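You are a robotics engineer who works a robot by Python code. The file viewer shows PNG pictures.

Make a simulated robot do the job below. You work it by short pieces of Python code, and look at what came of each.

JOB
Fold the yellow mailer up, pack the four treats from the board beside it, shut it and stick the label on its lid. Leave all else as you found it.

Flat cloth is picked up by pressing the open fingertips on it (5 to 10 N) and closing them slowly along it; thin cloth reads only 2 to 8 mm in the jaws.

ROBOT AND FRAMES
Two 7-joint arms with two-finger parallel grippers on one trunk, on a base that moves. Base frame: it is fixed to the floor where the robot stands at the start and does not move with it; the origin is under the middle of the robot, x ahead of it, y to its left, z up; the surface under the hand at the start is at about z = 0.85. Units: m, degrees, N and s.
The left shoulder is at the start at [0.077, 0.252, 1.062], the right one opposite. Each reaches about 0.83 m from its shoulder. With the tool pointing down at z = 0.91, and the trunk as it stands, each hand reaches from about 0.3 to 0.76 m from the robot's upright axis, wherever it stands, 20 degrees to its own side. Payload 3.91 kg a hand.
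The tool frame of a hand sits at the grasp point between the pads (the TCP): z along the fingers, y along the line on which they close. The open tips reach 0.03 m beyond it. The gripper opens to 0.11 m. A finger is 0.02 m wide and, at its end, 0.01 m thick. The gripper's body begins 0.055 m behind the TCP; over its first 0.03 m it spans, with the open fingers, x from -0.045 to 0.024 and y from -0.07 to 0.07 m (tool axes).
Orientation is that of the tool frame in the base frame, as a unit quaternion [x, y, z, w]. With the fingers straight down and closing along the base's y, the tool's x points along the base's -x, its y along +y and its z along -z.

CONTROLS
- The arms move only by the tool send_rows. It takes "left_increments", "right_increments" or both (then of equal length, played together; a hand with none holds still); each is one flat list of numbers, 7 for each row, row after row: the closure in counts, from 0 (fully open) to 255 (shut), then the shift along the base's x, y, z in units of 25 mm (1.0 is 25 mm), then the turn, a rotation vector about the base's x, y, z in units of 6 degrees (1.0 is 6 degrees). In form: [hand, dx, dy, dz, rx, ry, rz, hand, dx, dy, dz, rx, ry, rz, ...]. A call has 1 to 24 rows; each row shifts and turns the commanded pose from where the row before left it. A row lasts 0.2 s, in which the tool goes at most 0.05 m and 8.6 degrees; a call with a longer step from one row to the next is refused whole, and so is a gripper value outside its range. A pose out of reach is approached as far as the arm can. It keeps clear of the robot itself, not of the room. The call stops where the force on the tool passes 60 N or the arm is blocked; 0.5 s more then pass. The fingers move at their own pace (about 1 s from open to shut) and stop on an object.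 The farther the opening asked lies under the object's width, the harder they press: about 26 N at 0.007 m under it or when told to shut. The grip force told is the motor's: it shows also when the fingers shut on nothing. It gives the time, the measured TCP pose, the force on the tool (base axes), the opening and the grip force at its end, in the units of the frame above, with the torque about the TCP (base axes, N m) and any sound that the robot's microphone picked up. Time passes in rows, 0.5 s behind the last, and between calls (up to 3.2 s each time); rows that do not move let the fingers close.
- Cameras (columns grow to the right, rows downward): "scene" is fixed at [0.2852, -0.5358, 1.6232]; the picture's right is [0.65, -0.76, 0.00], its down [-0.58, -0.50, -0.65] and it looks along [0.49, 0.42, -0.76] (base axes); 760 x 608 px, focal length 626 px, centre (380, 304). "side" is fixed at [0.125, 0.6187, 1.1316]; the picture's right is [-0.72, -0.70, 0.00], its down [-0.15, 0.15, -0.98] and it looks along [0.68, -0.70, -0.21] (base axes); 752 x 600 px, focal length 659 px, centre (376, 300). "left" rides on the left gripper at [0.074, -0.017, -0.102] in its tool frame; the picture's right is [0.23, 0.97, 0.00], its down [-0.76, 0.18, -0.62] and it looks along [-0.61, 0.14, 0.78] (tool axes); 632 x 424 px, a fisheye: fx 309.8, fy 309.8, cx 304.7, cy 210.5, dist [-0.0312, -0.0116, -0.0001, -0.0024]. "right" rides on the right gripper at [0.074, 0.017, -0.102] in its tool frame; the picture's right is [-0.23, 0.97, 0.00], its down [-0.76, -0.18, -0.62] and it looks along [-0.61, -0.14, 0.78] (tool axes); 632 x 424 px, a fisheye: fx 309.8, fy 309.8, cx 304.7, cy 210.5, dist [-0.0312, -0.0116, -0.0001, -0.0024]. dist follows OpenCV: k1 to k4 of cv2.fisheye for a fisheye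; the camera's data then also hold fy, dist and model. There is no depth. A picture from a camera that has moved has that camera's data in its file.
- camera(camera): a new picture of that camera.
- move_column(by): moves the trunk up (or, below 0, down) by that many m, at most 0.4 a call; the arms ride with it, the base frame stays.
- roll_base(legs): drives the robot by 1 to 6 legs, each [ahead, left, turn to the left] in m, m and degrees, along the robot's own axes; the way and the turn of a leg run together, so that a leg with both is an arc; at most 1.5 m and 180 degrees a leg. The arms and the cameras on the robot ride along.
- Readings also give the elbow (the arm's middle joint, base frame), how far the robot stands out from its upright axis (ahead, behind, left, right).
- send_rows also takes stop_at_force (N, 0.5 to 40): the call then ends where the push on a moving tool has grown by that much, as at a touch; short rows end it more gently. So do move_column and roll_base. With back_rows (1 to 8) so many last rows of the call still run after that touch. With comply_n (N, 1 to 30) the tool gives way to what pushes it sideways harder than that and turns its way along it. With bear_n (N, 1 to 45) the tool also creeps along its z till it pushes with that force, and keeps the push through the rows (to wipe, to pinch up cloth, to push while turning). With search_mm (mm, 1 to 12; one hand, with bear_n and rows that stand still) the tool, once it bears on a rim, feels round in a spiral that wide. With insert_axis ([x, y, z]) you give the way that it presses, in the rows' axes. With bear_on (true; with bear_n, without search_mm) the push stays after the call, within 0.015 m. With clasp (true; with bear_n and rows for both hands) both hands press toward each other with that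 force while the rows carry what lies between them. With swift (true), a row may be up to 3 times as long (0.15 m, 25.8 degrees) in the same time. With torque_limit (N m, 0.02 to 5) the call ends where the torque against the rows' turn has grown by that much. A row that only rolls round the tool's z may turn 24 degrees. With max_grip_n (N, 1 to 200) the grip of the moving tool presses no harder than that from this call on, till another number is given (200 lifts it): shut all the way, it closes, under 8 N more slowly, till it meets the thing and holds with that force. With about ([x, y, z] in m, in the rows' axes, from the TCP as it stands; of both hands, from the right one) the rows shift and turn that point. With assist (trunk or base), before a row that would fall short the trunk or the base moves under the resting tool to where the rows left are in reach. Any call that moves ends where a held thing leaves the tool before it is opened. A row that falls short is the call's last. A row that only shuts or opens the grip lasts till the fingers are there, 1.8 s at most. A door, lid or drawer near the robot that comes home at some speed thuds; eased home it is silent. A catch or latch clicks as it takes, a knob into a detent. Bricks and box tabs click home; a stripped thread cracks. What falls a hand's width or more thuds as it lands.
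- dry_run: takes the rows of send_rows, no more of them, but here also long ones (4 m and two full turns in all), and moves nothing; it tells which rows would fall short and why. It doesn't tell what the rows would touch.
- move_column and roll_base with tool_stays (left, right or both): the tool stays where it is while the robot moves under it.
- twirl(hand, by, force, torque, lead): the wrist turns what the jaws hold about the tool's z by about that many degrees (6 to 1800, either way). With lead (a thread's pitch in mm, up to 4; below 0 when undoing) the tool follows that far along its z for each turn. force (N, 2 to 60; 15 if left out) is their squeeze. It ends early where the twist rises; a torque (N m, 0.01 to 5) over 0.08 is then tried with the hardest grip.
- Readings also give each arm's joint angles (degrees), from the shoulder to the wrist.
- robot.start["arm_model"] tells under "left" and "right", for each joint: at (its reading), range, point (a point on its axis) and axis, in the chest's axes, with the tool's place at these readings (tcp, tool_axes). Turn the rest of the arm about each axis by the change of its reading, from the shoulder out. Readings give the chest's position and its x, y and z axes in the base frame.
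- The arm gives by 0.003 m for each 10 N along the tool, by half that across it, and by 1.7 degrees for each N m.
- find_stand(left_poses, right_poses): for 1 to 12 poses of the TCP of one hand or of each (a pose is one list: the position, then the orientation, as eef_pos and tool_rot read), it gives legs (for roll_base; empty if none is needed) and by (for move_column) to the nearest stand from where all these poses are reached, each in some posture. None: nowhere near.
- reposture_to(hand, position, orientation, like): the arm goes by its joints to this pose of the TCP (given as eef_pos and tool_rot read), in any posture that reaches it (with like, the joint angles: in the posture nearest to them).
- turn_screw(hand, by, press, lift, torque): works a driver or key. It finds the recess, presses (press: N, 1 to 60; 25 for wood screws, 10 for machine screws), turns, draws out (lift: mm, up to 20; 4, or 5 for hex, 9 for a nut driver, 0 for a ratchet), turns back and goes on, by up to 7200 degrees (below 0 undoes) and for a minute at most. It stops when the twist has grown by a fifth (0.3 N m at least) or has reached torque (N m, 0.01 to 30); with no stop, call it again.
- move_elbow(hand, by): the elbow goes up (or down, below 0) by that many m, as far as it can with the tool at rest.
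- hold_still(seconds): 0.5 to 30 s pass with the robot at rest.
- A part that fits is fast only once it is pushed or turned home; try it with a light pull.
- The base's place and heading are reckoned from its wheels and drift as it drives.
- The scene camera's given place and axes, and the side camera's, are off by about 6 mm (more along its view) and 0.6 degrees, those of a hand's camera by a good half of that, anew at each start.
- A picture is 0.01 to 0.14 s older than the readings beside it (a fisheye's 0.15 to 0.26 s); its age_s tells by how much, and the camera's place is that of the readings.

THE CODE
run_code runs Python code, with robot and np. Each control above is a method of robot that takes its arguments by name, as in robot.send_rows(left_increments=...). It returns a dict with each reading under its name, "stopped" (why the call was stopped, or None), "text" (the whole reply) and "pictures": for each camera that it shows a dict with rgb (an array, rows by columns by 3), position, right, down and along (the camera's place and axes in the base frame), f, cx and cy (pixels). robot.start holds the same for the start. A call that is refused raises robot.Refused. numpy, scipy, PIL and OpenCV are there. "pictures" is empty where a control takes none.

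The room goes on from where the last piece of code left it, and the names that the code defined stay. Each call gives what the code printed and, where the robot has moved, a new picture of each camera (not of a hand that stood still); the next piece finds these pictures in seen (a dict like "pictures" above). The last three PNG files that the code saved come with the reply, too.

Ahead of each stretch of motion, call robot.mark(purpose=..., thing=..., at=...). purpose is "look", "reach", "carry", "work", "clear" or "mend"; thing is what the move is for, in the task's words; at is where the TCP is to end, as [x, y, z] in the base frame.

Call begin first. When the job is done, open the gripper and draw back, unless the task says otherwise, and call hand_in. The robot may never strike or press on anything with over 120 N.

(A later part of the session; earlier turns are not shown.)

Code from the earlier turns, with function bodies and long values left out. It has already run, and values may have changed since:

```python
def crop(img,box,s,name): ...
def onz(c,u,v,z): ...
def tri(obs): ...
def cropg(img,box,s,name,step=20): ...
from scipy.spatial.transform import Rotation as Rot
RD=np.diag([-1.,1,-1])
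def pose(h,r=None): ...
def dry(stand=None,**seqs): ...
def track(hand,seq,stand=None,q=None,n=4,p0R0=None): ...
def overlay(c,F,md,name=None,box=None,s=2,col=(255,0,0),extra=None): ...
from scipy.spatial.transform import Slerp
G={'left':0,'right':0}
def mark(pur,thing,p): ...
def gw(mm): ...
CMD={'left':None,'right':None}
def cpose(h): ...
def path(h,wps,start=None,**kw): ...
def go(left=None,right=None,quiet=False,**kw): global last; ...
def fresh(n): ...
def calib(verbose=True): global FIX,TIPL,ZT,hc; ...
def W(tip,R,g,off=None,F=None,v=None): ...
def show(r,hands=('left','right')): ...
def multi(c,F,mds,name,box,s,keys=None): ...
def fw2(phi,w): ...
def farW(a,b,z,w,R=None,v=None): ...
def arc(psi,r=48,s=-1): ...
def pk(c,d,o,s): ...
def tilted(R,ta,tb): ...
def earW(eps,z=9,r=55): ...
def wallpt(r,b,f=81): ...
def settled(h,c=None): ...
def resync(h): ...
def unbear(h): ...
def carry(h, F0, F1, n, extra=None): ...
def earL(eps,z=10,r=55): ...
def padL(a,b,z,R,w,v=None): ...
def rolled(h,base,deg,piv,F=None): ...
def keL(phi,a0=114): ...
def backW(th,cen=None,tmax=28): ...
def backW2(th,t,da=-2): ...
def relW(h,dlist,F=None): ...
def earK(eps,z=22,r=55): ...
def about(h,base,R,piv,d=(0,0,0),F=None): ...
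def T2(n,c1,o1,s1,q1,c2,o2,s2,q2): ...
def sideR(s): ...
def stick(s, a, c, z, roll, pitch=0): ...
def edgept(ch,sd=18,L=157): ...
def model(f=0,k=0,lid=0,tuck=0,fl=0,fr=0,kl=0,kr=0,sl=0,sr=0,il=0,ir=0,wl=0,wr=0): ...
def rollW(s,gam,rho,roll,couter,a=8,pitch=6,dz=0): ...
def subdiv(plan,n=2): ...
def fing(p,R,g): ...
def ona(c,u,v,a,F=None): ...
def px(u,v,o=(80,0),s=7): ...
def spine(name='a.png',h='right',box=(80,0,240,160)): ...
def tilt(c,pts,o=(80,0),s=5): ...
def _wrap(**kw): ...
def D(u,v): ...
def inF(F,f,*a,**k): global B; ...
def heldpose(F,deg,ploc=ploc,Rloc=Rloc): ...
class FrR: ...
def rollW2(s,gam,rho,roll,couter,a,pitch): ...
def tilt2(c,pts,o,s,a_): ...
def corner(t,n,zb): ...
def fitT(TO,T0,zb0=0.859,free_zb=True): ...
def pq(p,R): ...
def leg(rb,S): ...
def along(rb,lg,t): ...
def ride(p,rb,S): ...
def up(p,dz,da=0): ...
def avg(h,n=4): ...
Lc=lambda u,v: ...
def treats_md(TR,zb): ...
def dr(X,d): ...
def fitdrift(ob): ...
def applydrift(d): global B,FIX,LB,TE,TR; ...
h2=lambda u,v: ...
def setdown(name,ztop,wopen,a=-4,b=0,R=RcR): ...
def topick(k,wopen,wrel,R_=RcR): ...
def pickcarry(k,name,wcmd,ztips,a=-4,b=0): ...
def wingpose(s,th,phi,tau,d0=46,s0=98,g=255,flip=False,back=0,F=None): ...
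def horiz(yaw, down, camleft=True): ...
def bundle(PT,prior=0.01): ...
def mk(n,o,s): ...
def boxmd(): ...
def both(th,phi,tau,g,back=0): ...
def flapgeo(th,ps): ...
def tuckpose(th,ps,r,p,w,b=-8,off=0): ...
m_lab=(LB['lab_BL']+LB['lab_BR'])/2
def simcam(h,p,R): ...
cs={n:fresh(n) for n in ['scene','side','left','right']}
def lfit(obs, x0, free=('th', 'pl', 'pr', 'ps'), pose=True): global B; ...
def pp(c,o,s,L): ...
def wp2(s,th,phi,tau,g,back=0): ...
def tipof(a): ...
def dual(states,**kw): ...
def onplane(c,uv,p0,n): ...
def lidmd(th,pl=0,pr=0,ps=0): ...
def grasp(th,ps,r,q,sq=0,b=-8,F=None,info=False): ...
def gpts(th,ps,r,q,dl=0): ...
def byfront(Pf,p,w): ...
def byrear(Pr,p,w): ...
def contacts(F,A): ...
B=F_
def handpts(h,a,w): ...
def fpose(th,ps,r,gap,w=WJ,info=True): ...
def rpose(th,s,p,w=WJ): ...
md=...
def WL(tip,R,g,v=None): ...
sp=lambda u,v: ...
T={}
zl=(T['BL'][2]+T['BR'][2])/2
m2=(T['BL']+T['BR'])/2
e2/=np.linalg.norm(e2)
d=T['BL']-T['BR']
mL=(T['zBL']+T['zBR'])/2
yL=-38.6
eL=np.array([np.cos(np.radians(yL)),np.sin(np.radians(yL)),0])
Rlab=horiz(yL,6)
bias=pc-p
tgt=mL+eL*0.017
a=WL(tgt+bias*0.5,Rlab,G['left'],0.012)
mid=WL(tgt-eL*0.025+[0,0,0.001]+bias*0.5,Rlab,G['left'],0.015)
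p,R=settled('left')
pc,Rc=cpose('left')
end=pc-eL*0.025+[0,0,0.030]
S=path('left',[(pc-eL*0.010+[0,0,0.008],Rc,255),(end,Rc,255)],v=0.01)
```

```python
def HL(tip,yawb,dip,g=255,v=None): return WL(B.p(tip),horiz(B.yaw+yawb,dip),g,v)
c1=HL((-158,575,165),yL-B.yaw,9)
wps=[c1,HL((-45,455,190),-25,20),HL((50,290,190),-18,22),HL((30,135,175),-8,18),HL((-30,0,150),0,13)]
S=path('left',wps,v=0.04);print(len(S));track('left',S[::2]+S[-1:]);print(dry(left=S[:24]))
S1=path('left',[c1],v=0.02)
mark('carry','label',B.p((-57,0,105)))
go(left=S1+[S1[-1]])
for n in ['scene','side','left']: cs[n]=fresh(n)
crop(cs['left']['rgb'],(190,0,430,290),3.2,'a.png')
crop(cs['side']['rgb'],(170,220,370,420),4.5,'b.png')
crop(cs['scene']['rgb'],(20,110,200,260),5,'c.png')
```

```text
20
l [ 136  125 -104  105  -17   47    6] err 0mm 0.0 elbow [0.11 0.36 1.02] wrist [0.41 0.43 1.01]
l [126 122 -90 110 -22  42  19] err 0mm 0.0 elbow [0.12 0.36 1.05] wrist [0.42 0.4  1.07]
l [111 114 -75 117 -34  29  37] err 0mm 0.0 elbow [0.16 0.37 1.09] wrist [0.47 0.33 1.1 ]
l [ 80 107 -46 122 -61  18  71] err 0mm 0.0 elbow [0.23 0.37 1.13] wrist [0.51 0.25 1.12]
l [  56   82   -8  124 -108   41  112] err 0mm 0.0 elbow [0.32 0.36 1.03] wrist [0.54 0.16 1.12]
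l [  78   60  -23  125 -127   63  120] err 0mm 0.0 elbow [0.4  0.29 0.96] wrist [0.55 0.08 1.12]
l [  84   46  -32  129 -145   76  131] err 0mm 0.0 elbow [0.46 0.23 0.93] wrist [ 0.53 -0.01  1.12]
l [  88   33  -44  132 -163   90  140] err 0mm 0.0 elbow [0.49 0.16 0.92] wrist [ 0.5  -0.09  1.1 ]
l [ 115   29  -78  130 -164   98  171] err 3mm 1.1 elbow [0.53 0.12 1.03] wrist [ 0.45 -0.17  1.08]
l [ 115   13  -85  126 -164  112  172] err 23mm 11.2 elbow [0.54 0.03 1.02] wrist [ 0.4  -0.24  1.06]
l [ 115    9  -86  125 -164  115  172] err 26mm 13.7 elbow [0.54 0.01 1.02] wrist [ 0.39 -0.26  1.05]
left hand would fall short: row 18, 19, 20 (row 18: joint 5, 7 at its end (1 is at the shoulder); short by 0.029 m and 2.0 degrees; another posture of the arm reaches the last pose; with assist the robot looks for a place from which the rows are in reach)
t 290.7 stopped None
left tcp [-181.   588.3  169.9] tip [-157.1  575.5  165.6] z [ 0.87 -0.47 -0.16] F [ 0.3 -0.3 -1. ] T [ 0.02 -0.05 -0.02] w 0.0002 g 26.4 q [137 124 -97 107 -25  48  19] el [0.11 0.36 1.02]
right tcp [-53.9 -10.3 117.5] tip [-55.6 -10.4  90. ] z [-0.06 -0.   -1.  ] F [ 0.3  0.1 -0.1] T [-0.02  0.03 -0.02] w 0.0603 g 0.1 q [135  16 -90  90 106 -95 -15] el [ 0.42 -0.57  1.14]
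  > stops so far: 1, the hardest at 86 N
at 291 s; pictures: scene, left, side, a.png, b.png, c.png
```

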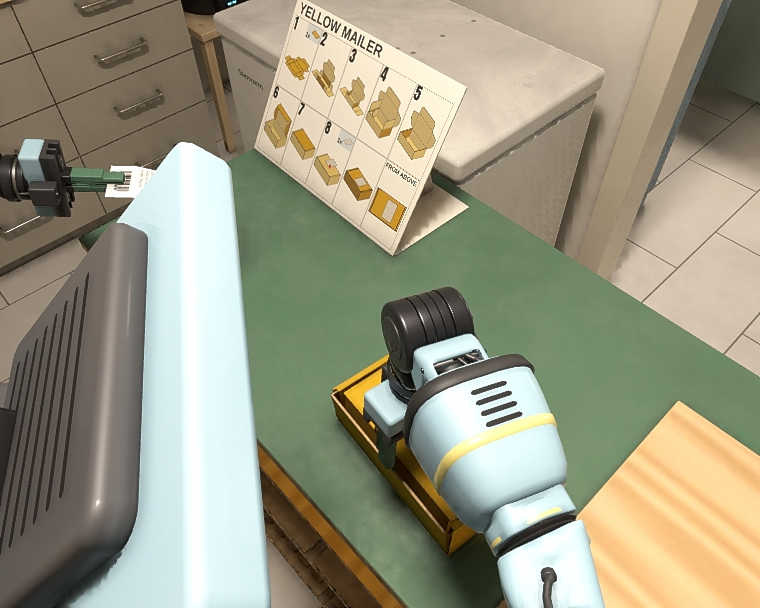

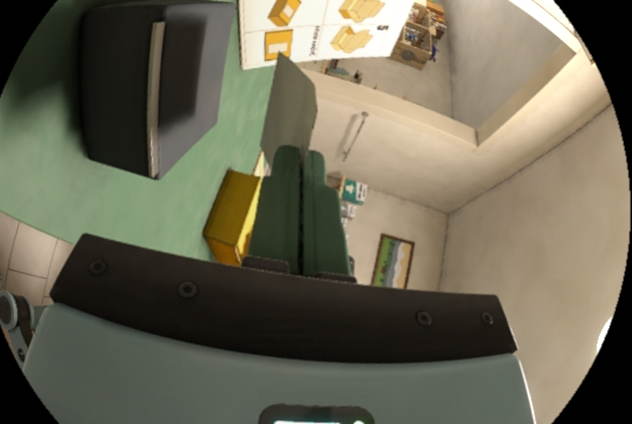

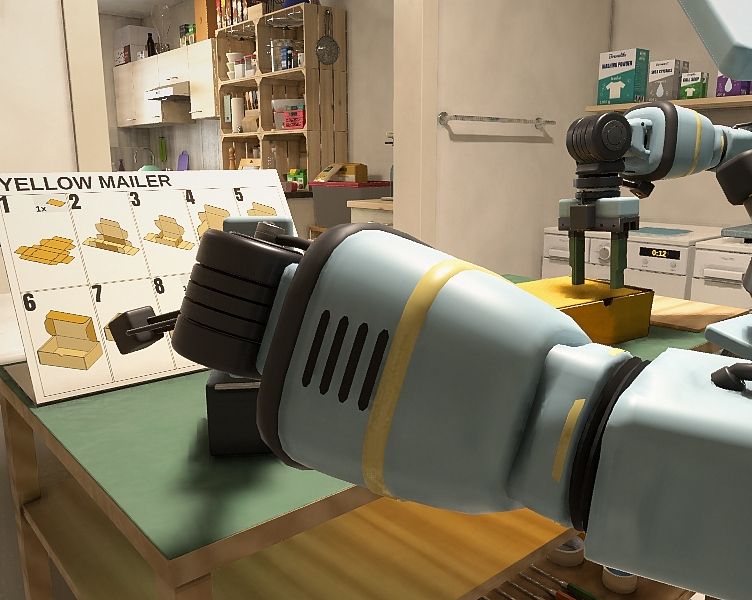

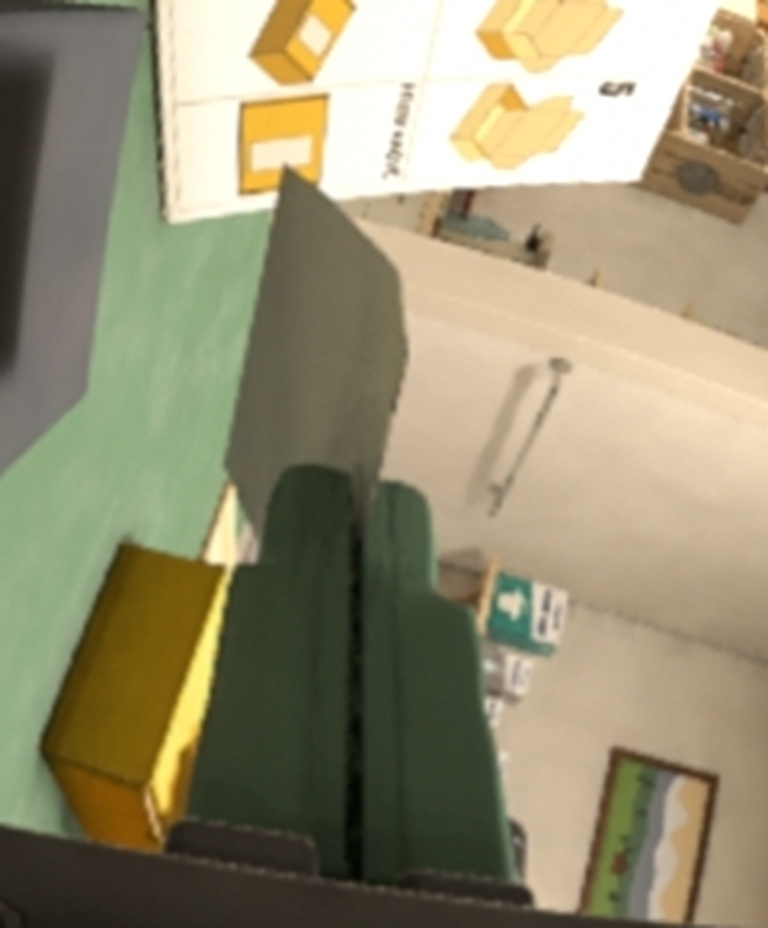

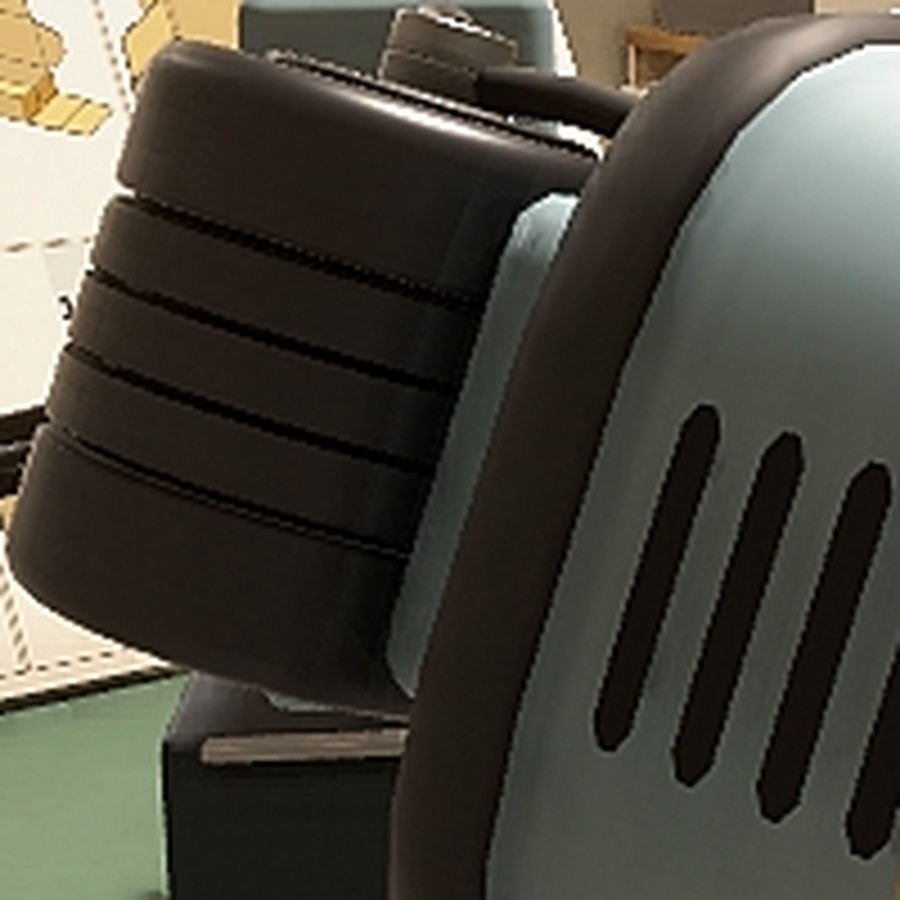

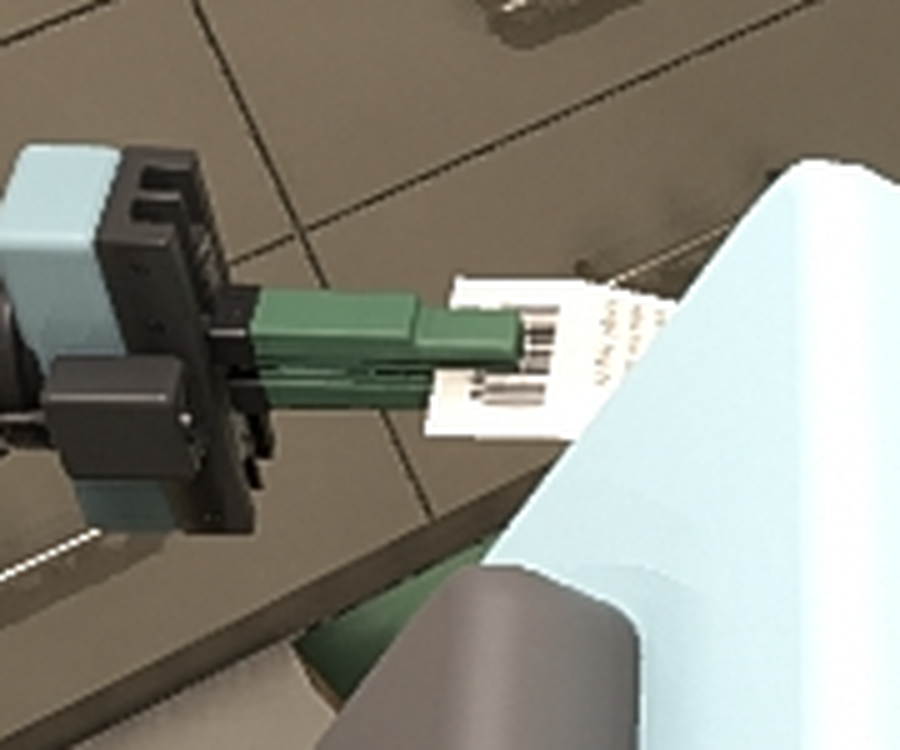

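```python
import itertools
res={}
for dm,zm in itertools.product((8,0,-8),(150,175)):
    wps=[HL((-50,465,(165+zm)/2),-27,(9+dm)/2),HL((45,320,zm),-24,dm),HL((55,170,zm),-12,dm),HL((5,55,(zm+145)/2),-3,(dm+12)/2),HL((-34,0,140),0,12)]
    S=path('left',wps,v=0.04);t=dry(left=S[:24]);res[dm,zm]=S;print(dm,zm,len(S),t[:230])
track('left',res[0,150][::2]+res[0,150][-1:])
```

```text
8 150 19 every row is in reach
8 175 19 every row is in reach
0 150 19 every row is in reach
0 175 19 every row is in reach
-8 150 19 left hand would fall short: row 15, 16, 17, 18, 19 (row 15: joint 5, 7 at its end (1 is at the shoulder); short by 0.01 m and 1.0 degrees; another posture of the arm reaches the last pose; with assist the robot looks for a place f
-8 175 19 left hand would fall short: row 15, 16, 17, 18, 19 (row 15: joint 5, 7 at its end (1 is at the shoulder); short by 0.04 m and 4.0 degrees; another posture of the arm reaches the last pose; with assist the robot looks for a place f
l [136 123 -98 110 -25  43  18] err 0mm 0.0 elbow [0.12 0.36 1.02] wrist [0.42 0.4  1.05]
l [ 137  116 -103  116  -24   28   17] err 0mm 0.0 elbow [0.16 0.37 1.02] wrist [0.47 0.34 1.04]
l [ 135  107 -107  120  -15   13    9] err 0mm 0.0 elbow [0.21 0.38 1.04] wrist [0.5  0.27 1.02]
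l [ 129   94 -106  122  -66   -6   61] err 0mm 0.0 elbow [0.28 0.37 1.05] wrist [0.53 0.2  1.01]
l [ 125   82 -104  124  -33  -20   28] err 0mm 0.0 elbow [0.35 0.35 1.06] wrist [0.55 0.13 1.  ]
l [ 125   69 -105  129  -18  -43   15] err 0mm 0.0 elbow [0.41 0.31 1.06] wrist [0.54 0.04 1.  ]
l [ 124   53 -104  131  -12  -66   11] err 0mm 0.0 elbow [0.48 0.25 1.06] wrist [ 0.51 -0.06  1.  ]
l [ 123   37 -101  131   -3  -86    8] err 0mm 0.0 elbow [0.52 0.16 1.06] wrist [ 0.48 -0.14  1.01]
l [ 123   20  -97  128    5 -105    8] err 0mm 0.0 elbow [0.55 0.07 1.06] wrist [ 0.42 -0.21  1.03]
l [ 144    4 -110  125   31 -106   33] err 0mm 0.0 elbow [ 0.52 -0.02  1.17] wrist [ 0.38 -0.26  1.04]
l [ 144    4 -110  125   31 -106   33] err 0mm 0.0 elbow [ 0.52 -0.02  1.17] wrist [ 0.38 -0.26  1.04]
at 291 s; pictures: scene, side
```

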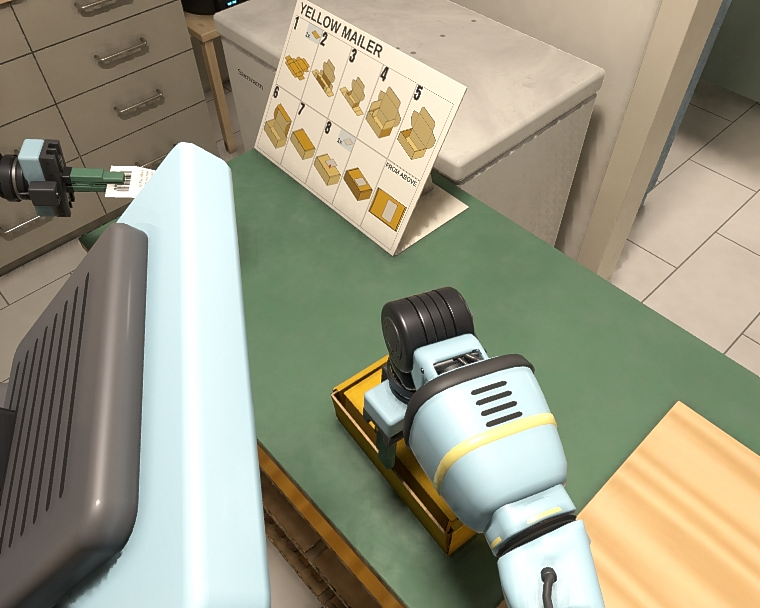

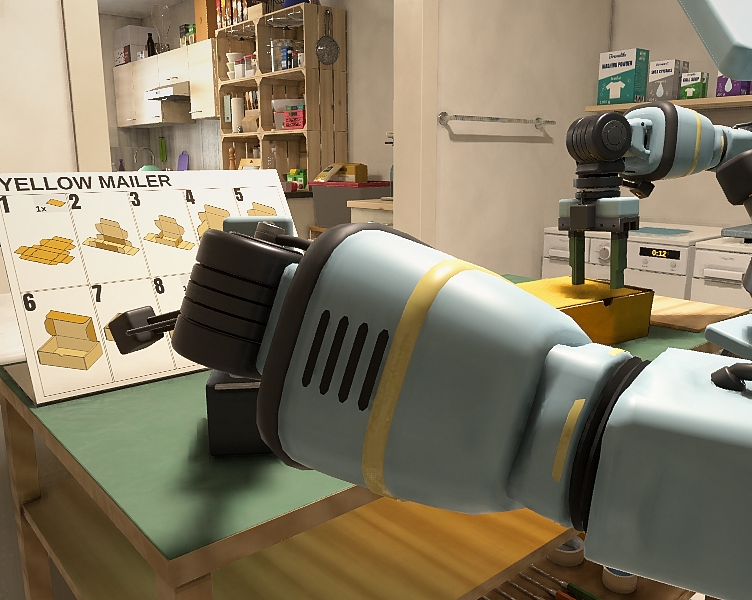

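```python
dm,zm=5,166
wps=[HL((-50,465,166),-27,7),HL((45,320,zm),-24,dm),HL((55,170,zm),-12,dm),HL((5,55,158),-3,8),HL((-36,0,146),0,11)]
SL=path('left',wps,v=0.038)
Rm=Slerp([0,1],Rot.from_matrix([B.R.T@cpose('right')[1],RD]))(0.25).as_matrix()
SR=path('right',[W((-35,-32,125),Rm,gw(50)),W((48,-92,138),RD,gw(30))])
SR=[(a[0],a[1],gw(30) if i>=3 else G['right']) for i,a in enumerate(SR)]
print(len(SL),len(SR));track('right',SR[::4]+SR[-1:])
SR+=[SR[-1]]*(len(SL)-len(SR));t=dry(left=SL,right=SR);print(t)
if 'every row is in reach' in t:
    mark('carry','label',SL[-1][0])
    go(left=SL+[SL[-1]],right=SR+[SR[-1]])
    for n in ['scene','side','left','right']: cs[n]=fresh(n)
    mdl={k:md[k] for k in('lid','top1','top-1','front')}
    overlay(cs['side'],B,mdl,'a.png',box=(460,190,700,370),s=4)
    overlay(cs['left'],B,mdl,'b.png',s=1.6)
    overlay(cs['right'],B,mdl,'c.png',s=1.6)
```

```text
19 14
r [141  16 -97  90 112 -90 -13] err 0mm 0.0 elbow [ 0.41 -0.57  1.16] wrist [ 0.59 -0.31  1.17]
r [145  18 -99  86 115 -91   7] err 0mm 0.0 elbow [ 0.4  -0.58  1.18] wrist [ 0.6  -0.35  1.2 ]
r [ 147   19 -102   80  115  -91   28] err 0mm 0.0 elbow [ 0.4  -0.59  1.19] wrist [ 0.62 -0.38  1.21]
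r [ 147   19 -104   72  114  -92   48] err 0mm 0.0 elbow [ 0.4  -0.58  1.19] wrist [ 0.65 -0.4   1.21]
r [ 146   18 -104   71  114  -92   51] err 0mm 0.0 elbow [ 0.4  -0.58  1.19] wrist [ 0.65 -0.41  1.21]
every row is in reach
t 295.5 stopped stopped in row 15 (left hand): the arm was blocked (forearm on something outside); the commanded pose is now the measured one
left tcp [ 23.2 167.3 170.4] tip [ 50.  161.9 167.7] z [ 0.98 -0.2  -0.1 ] F [ 0.5 -0.6 -0.4] T [-0.03  0.03 -0.03] w 0.0002 g 26.0 q [ 82  40 -49 132   2 -71 -32] el [0.46 0.2  0.91]
right tcp [ 43.5 -90.4 165.2] tip [ 43.4 -90.3 137.7] z [-0.01  0.01 -1.  ] F [ 0.8  0.2 -0.4] T [-0.01  0.03  0.02] w 0.0297 g 0.1 q [142  19 -97  72 109 -96  51] el [ 0.41 -0.59  1.17]
  > the left forearm leant on something, up to 36 N
  > stops so far: 2, the hardest at 86 N
  > stopped in row 15 (left hand): the arm was blocked (forearm on something outside); the commanded pose is now the measured one
at 296 s; pictures: scene, right, left, side, a.png, b.png, c.png
```

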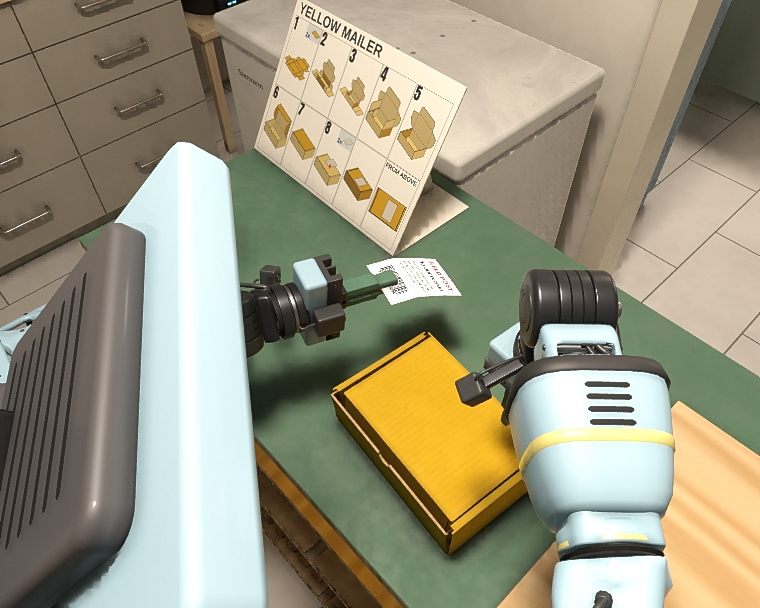

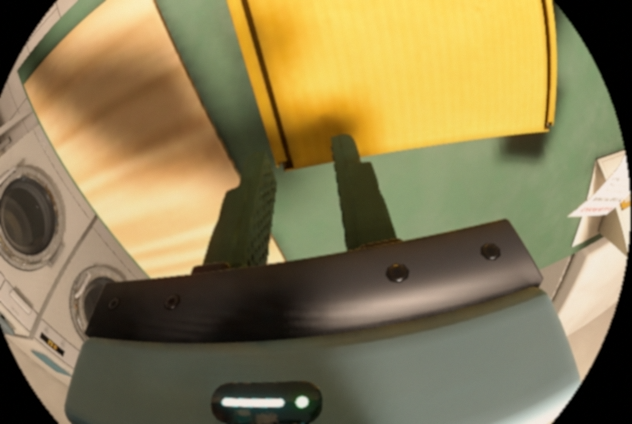

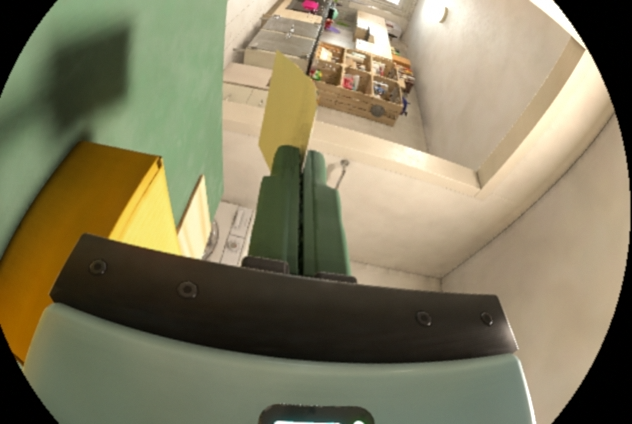

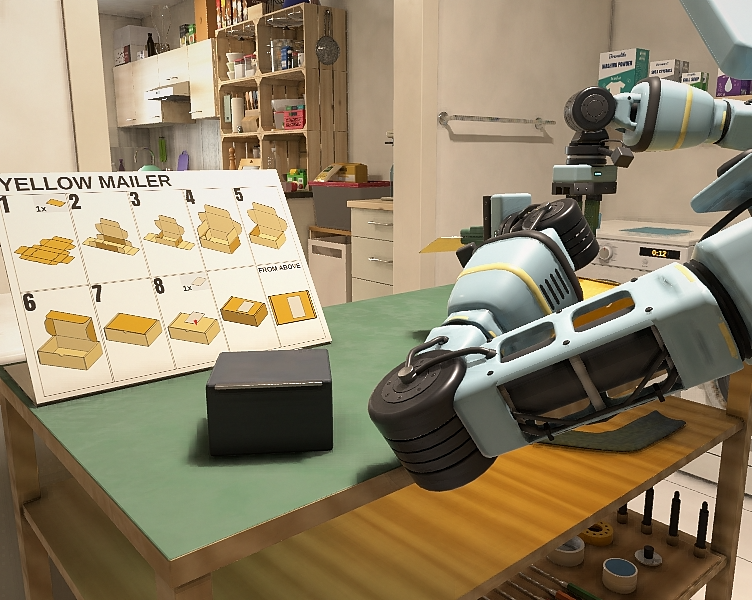

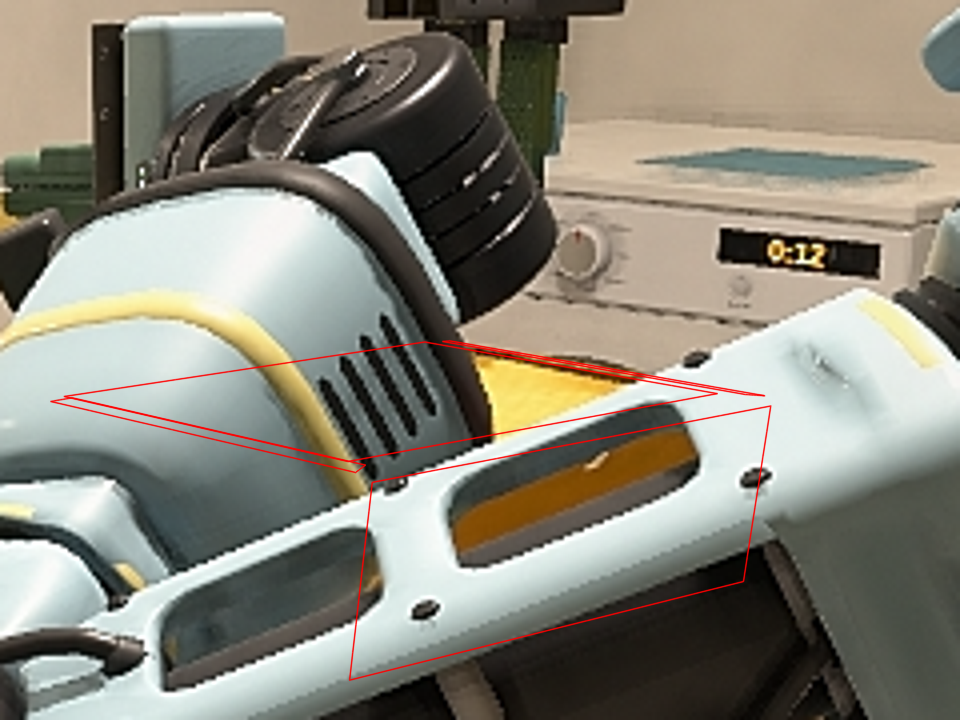

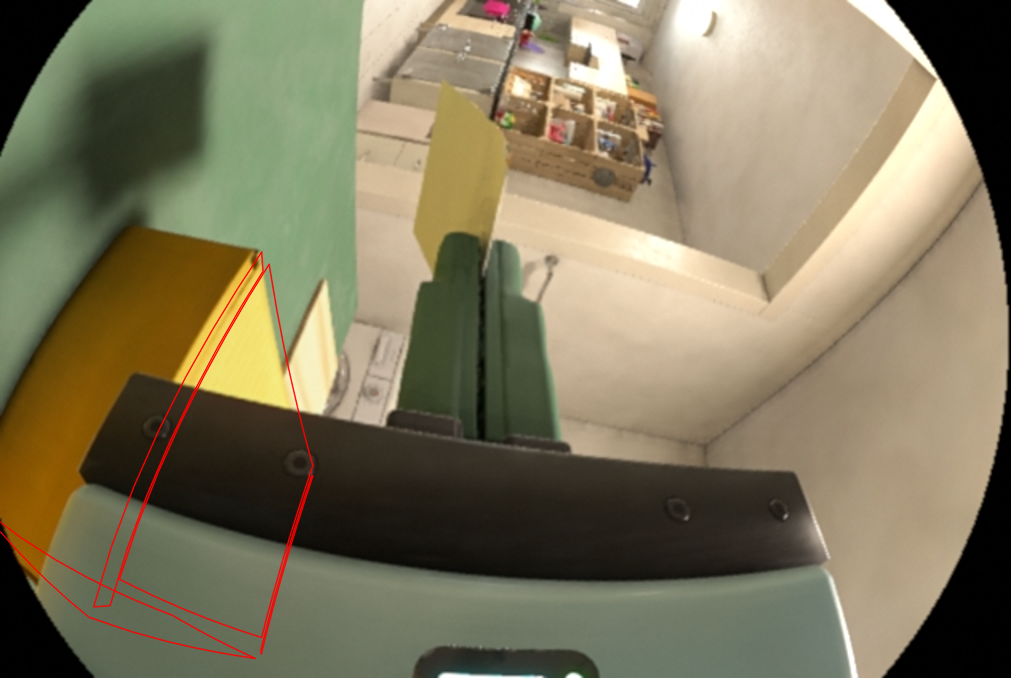

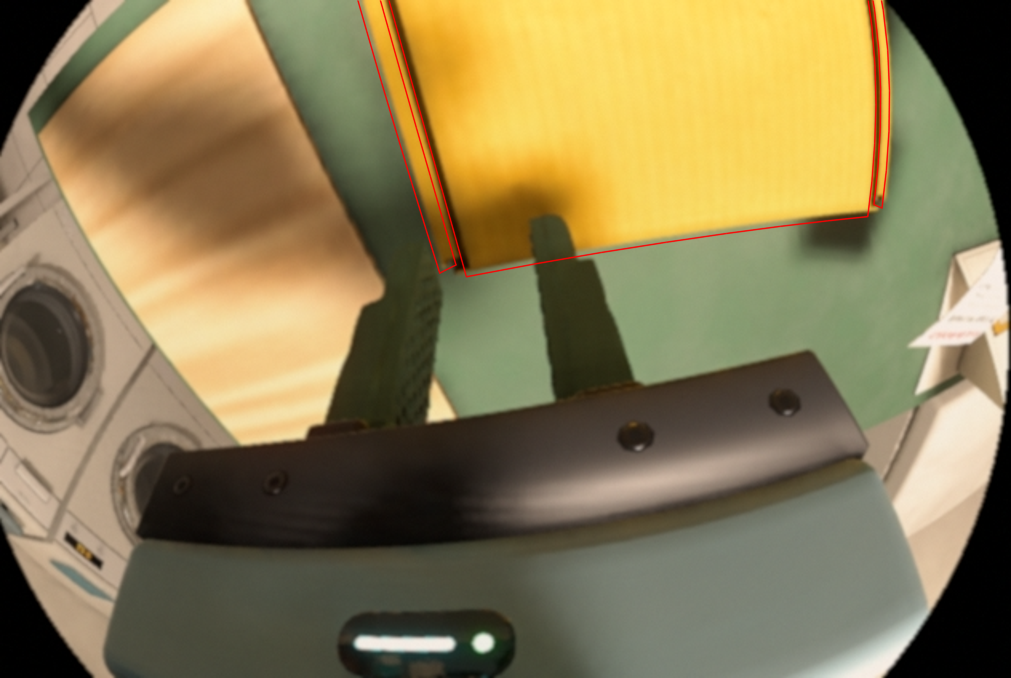

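```python
mark('mend','label (lift the left elbow off the table edge)',pose('left')[0])
last=robot.move_elbow(hand='left',by=0.22);show(last)
CMD['left']=None;CMD['right']=None
resync('left');resync('right')
wps=[HL((5,55,158),-3,8),HL((-36,0,146),0,11)]
SL=path('left',wps,v=0.032);track('left',SL);print(dry(left=SL))
```

```text
t 297.9 stopped None
left tcp [ 23.9 166.3 168.2] tip [ 50.7 160.9 165.5] z [ 0.98 -0.2  -0.1 ] F [ 0.8  0.6 -0.3] T [-0.01 -0.01 -0.02] w 0.0002 g 25.0 q [ 138   47 -112  132    2  -70   14] el [0.49 0.22 1.12]
right tcp [ 44.5 -90.4 164.1] tip [ 44.3 -90.4 136.6] z [-0.01  0.   -1.  ] F [ 0.1 -0.1 -0.7] T [-0.06 -0.01  0.04] w 0.0297 g 0.2 q [142  19 -97  71 108 -96  51] el [ 0.4  -0.59  1.17]
  > the left forearm leant on something, up to 12 N
  > stops so far: 2, the hardest at 86 N
l [ 132   44 -105  131    3  -75    9] err 0mm 0.0 elbow [0.5 0.2 1.1] wrist [ 0.5  -0.1   1.04]
l [ 131   37 -104  131    6  -84   10] err 0mm 0.0 elbow [0.52 0.17 1.1 ] wrist [ 0.48 -0.13  1.04]
l [ 131   30 -102  131    8  -92   11] err 0mm 0.0 elbow [0.53 0.13 1.1 ] wrist [ 0.46 -0.16  1.04]
l [ 135   22 -105  129   13  -99   17] err 0mm 0.0 elbow [0.54 0.08 1.12] wrist [ 0.44 -0.2   1.04]
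l [ 138   15 -107  128   19 -103   22] err 0mm 0.0 elbow [0.54 0.04 1.14] wrist [ 0.42 -0.22  1.04]
l [ 142    8 -109  126   26 -106   29] err 0mm 0.0 elbow [0.53 0.   1.16] wrist [ 0.39 -0.25  1.04]
l [ 144    4 -110  125   30 -107   32] err 0mm 0.0 elbow [ 0.52 -0.02  1.17] wrist [ 0.38 -0.26  1.04]
every row is in reach
at 298 s; pictures: scene, side
```

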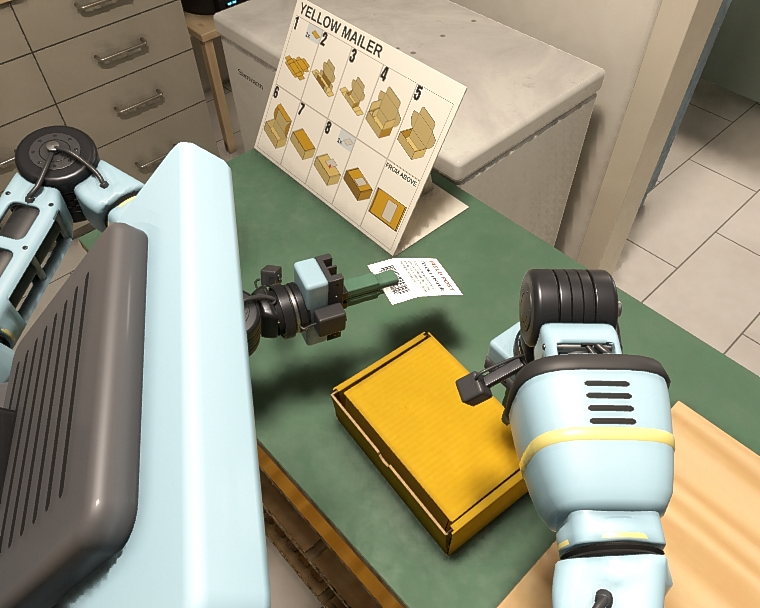

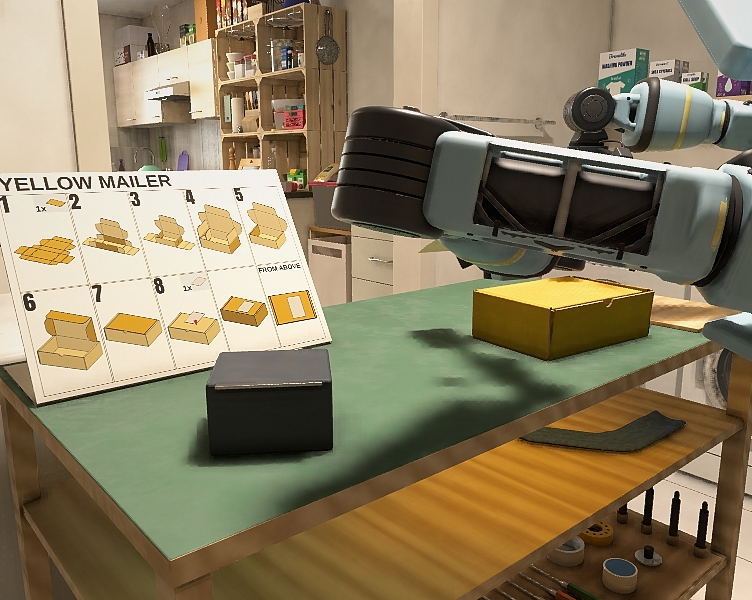

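```python
for n in ['scene','side','left','right']: cs[n]=fresh(n);cs[n]['rgb']=avg(n,4)
cropg(cs['scene']['rgb'],(355,245,475,315),8,'a.png',step=10)
cropg(cs['left']['rgb'],(240,40,340,190),6,'b.png',step=10)
overlay(cs['scene'],B,mdl,'c.png',box=(320,320,560,565),s=4)
```

```text
at 298 s; pictures: a.png, b.png, c.png
```

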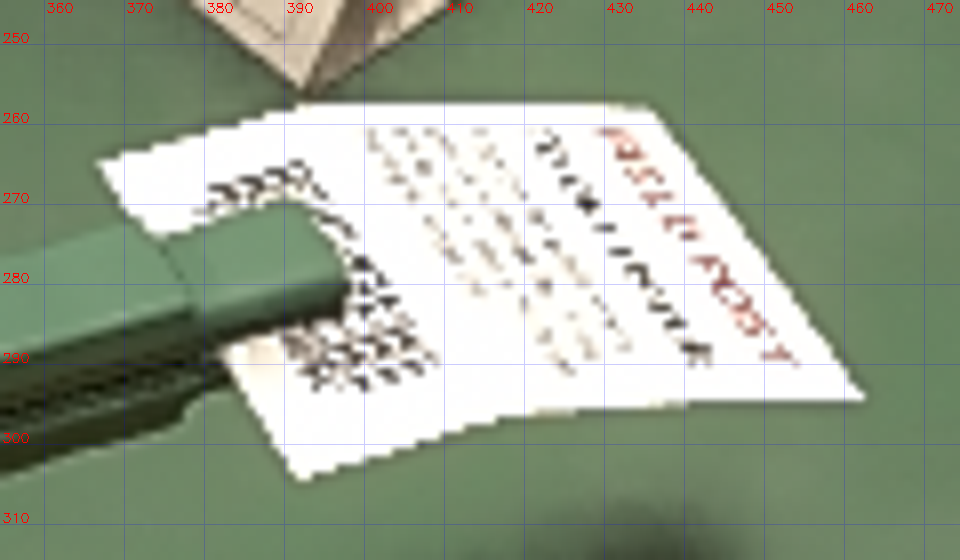

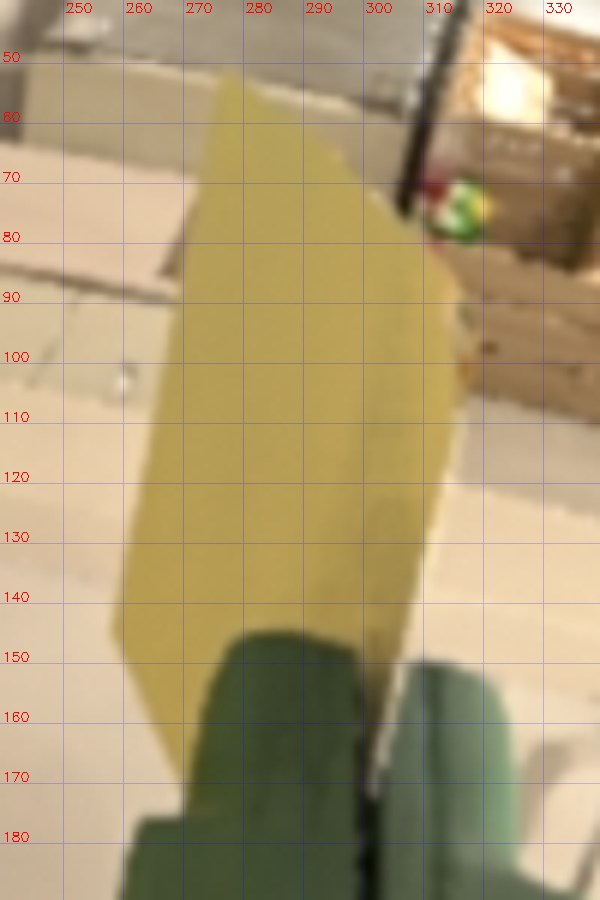

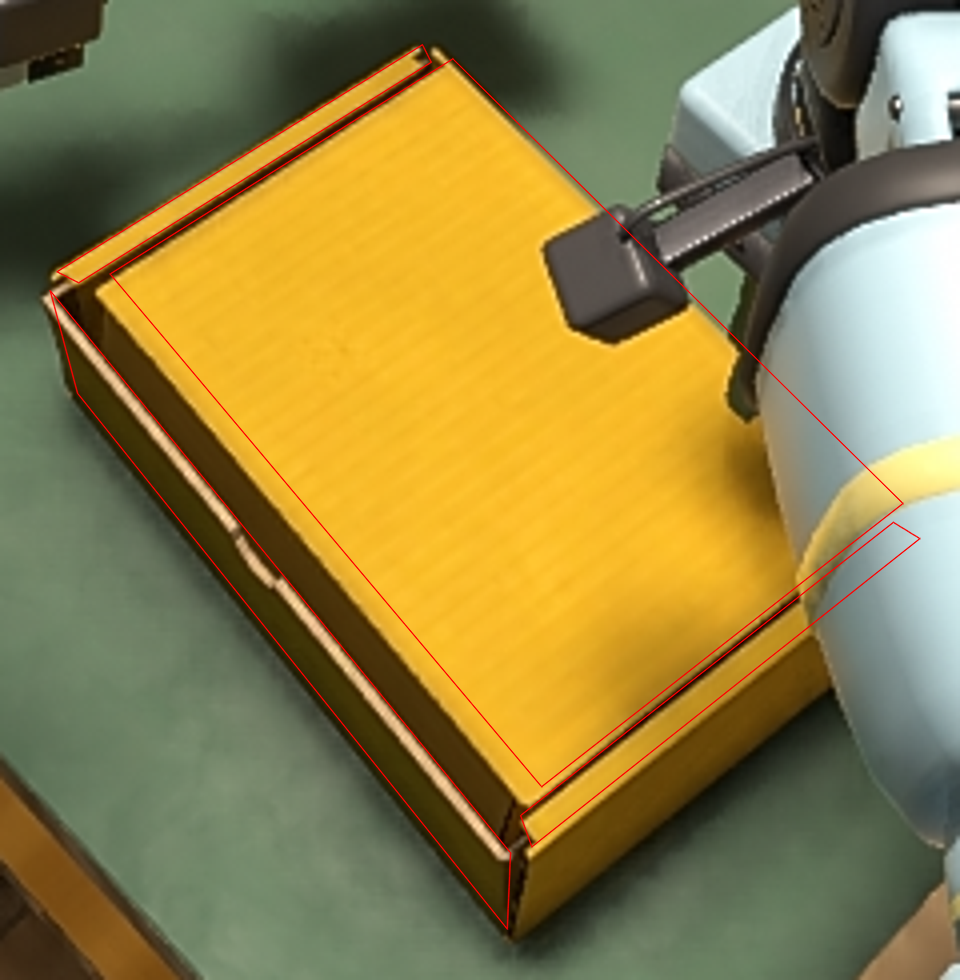

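```python
p,R=settled('left');tool=lambda X:(R.T@(X-p)*1000).round(1)
Lp={}
for k,a,b in(('FL',(436,258),(276.5,51)),('FR',(462.5,294.3),(258,144)),('K1L',(392,257.3),(316.5,88)),('NL',(366.5,264.7),(316,107))):
    Lp[k],e=tri([(cs['scene'],*a),(cs['left'],*b)]);print(k,tool(Lp[k]),e)
for k,a in(('NL',(366.5,264.7)),('NR',(392,304.5)),('K1L',(392,257.3)),('K1R',(417,296.7))):
    Lp['p'+k]=onplane(cs['scene'],a,p,R[:,1]);print('plane',k,tool(Lp['p'+k]))
print('free length',np.linalg.norm((Lp['FL']+Lp['FR']-Lp['pK1L']-Lp['pK1R'])/2))
for k,(u,v),z in(('lidFL',(97,291),75.5),('lidFR',(527,806),75.5),('lidBL',(450,62),78.5),('wallFL',(48,297),74.5),('wallFR',(508,858),74.5)):
    print(k,B.inv(onz(cs['scene'],320+u/4-.5,320+v/4-.5,ZT+z/1000)).round(1))
for k,uv in(('BR',(468/1.6,269/1.6)),('BL',(868/1.6,211/1.6))): print('right cam',k,B.inv(onz(cs['right'],*uv,ZT+.0785)).round(1))
```

```text
FL [ 36.6 -24.  117.1] [array([0. , 0.1]), array([ 0.2, -0.1])]
FR [-39.2 -24.5 117.1] [array([-0. ,  0.1]), array([ 0.1, -0.1])]
K1L [35.9  2.5 43.4] [array([0.1, 0.4]), array([ 1.1, -0.7])]
NL [38.4 -0.1  6.3] [array([-0. , -0.1]), array([-0.2,  0.1])]
plane NL [38.2  0.   6.2]
plane NR [-39.6   0.    6.7]
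plane K1L [39.  -0.  45.1]
plane K1R [-39.2   0.   43.1]
free length 0.07691502191838329
lidFL [-71.1 106.   75.5]
lidFR [ -70.8 -108.9   75.5]
lidBL [ 80.3 106.7  78.5]
wallFL [-84.9 114.4  74.5]
wallFR [ -84.5 -116.6   74.5]
right cam BR [  79.6 -107.7   78.5]
right cam BL [ 79.6 103.9  78.5]
at 298 s; pictures: none, as the robot has not moved
```

```python
wps=[HL((12,62,158),-4,8),HL((-18,4,142),0,11),HL((-21.5,-0.6,130),0,11,v=0.015)]
SL=path('left',wps,v=0.032);t=dry(left=SL);print(len(SL),t)
if 'every row is in reach' in t:
    mark('carry','label',HL((-28,-0.6,95),0,11)[0])
    go(left=SL+[SL[-1]])
    for n in ['scene','side','left','right']: cs[n]=fresh(n)
    ex=B.p(np.array([(-53,37.7,76),(-53,-40.3,76),(62,37.7,78),(62,-40.3,78)]))
    overlay(cs['scene'],B,mdl,'a.png',box=(290,320,560,565),s=3.6,extra=ex)
    overlay(cs['left'],B,mdl,'b.png',s=1.6,extra=ex)
    overlay(cs['right'],B,mdl,'c.png',s=1.6,extra=ex)
```

```text
8 every row is in reach
t 299.9 stopped None
left tcp [-51.4   1.6 135.1] tip [-24.4   1.5 129.8] z [ 0.98 -0.   -0.19] F [ 0.7  0.3 -0.7] T [0.01 0.01 0.  ] w 0.0002 g 25.9 q [ 131    8 -104  123   18 -110   21] el [ 0.54 -0.    1.1 ]
right tcp [ 44.4 -90.7 164.4] tip [ 44.2 -90.6 136.9] z [-0.01  0.   -1.  ] F [ 0.6  0.3 -0.1] T [ 0.04  0.01 -0.03] w 0.0297 g 0.2 q [142  19 -97  72 108 -96  51] el [ 0.4  -0.59  1.17]
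  > stops so far: 2, the hardest at 86 N
at 300 s; pictures: scene, left, side, a.png, b.png, c.png
```

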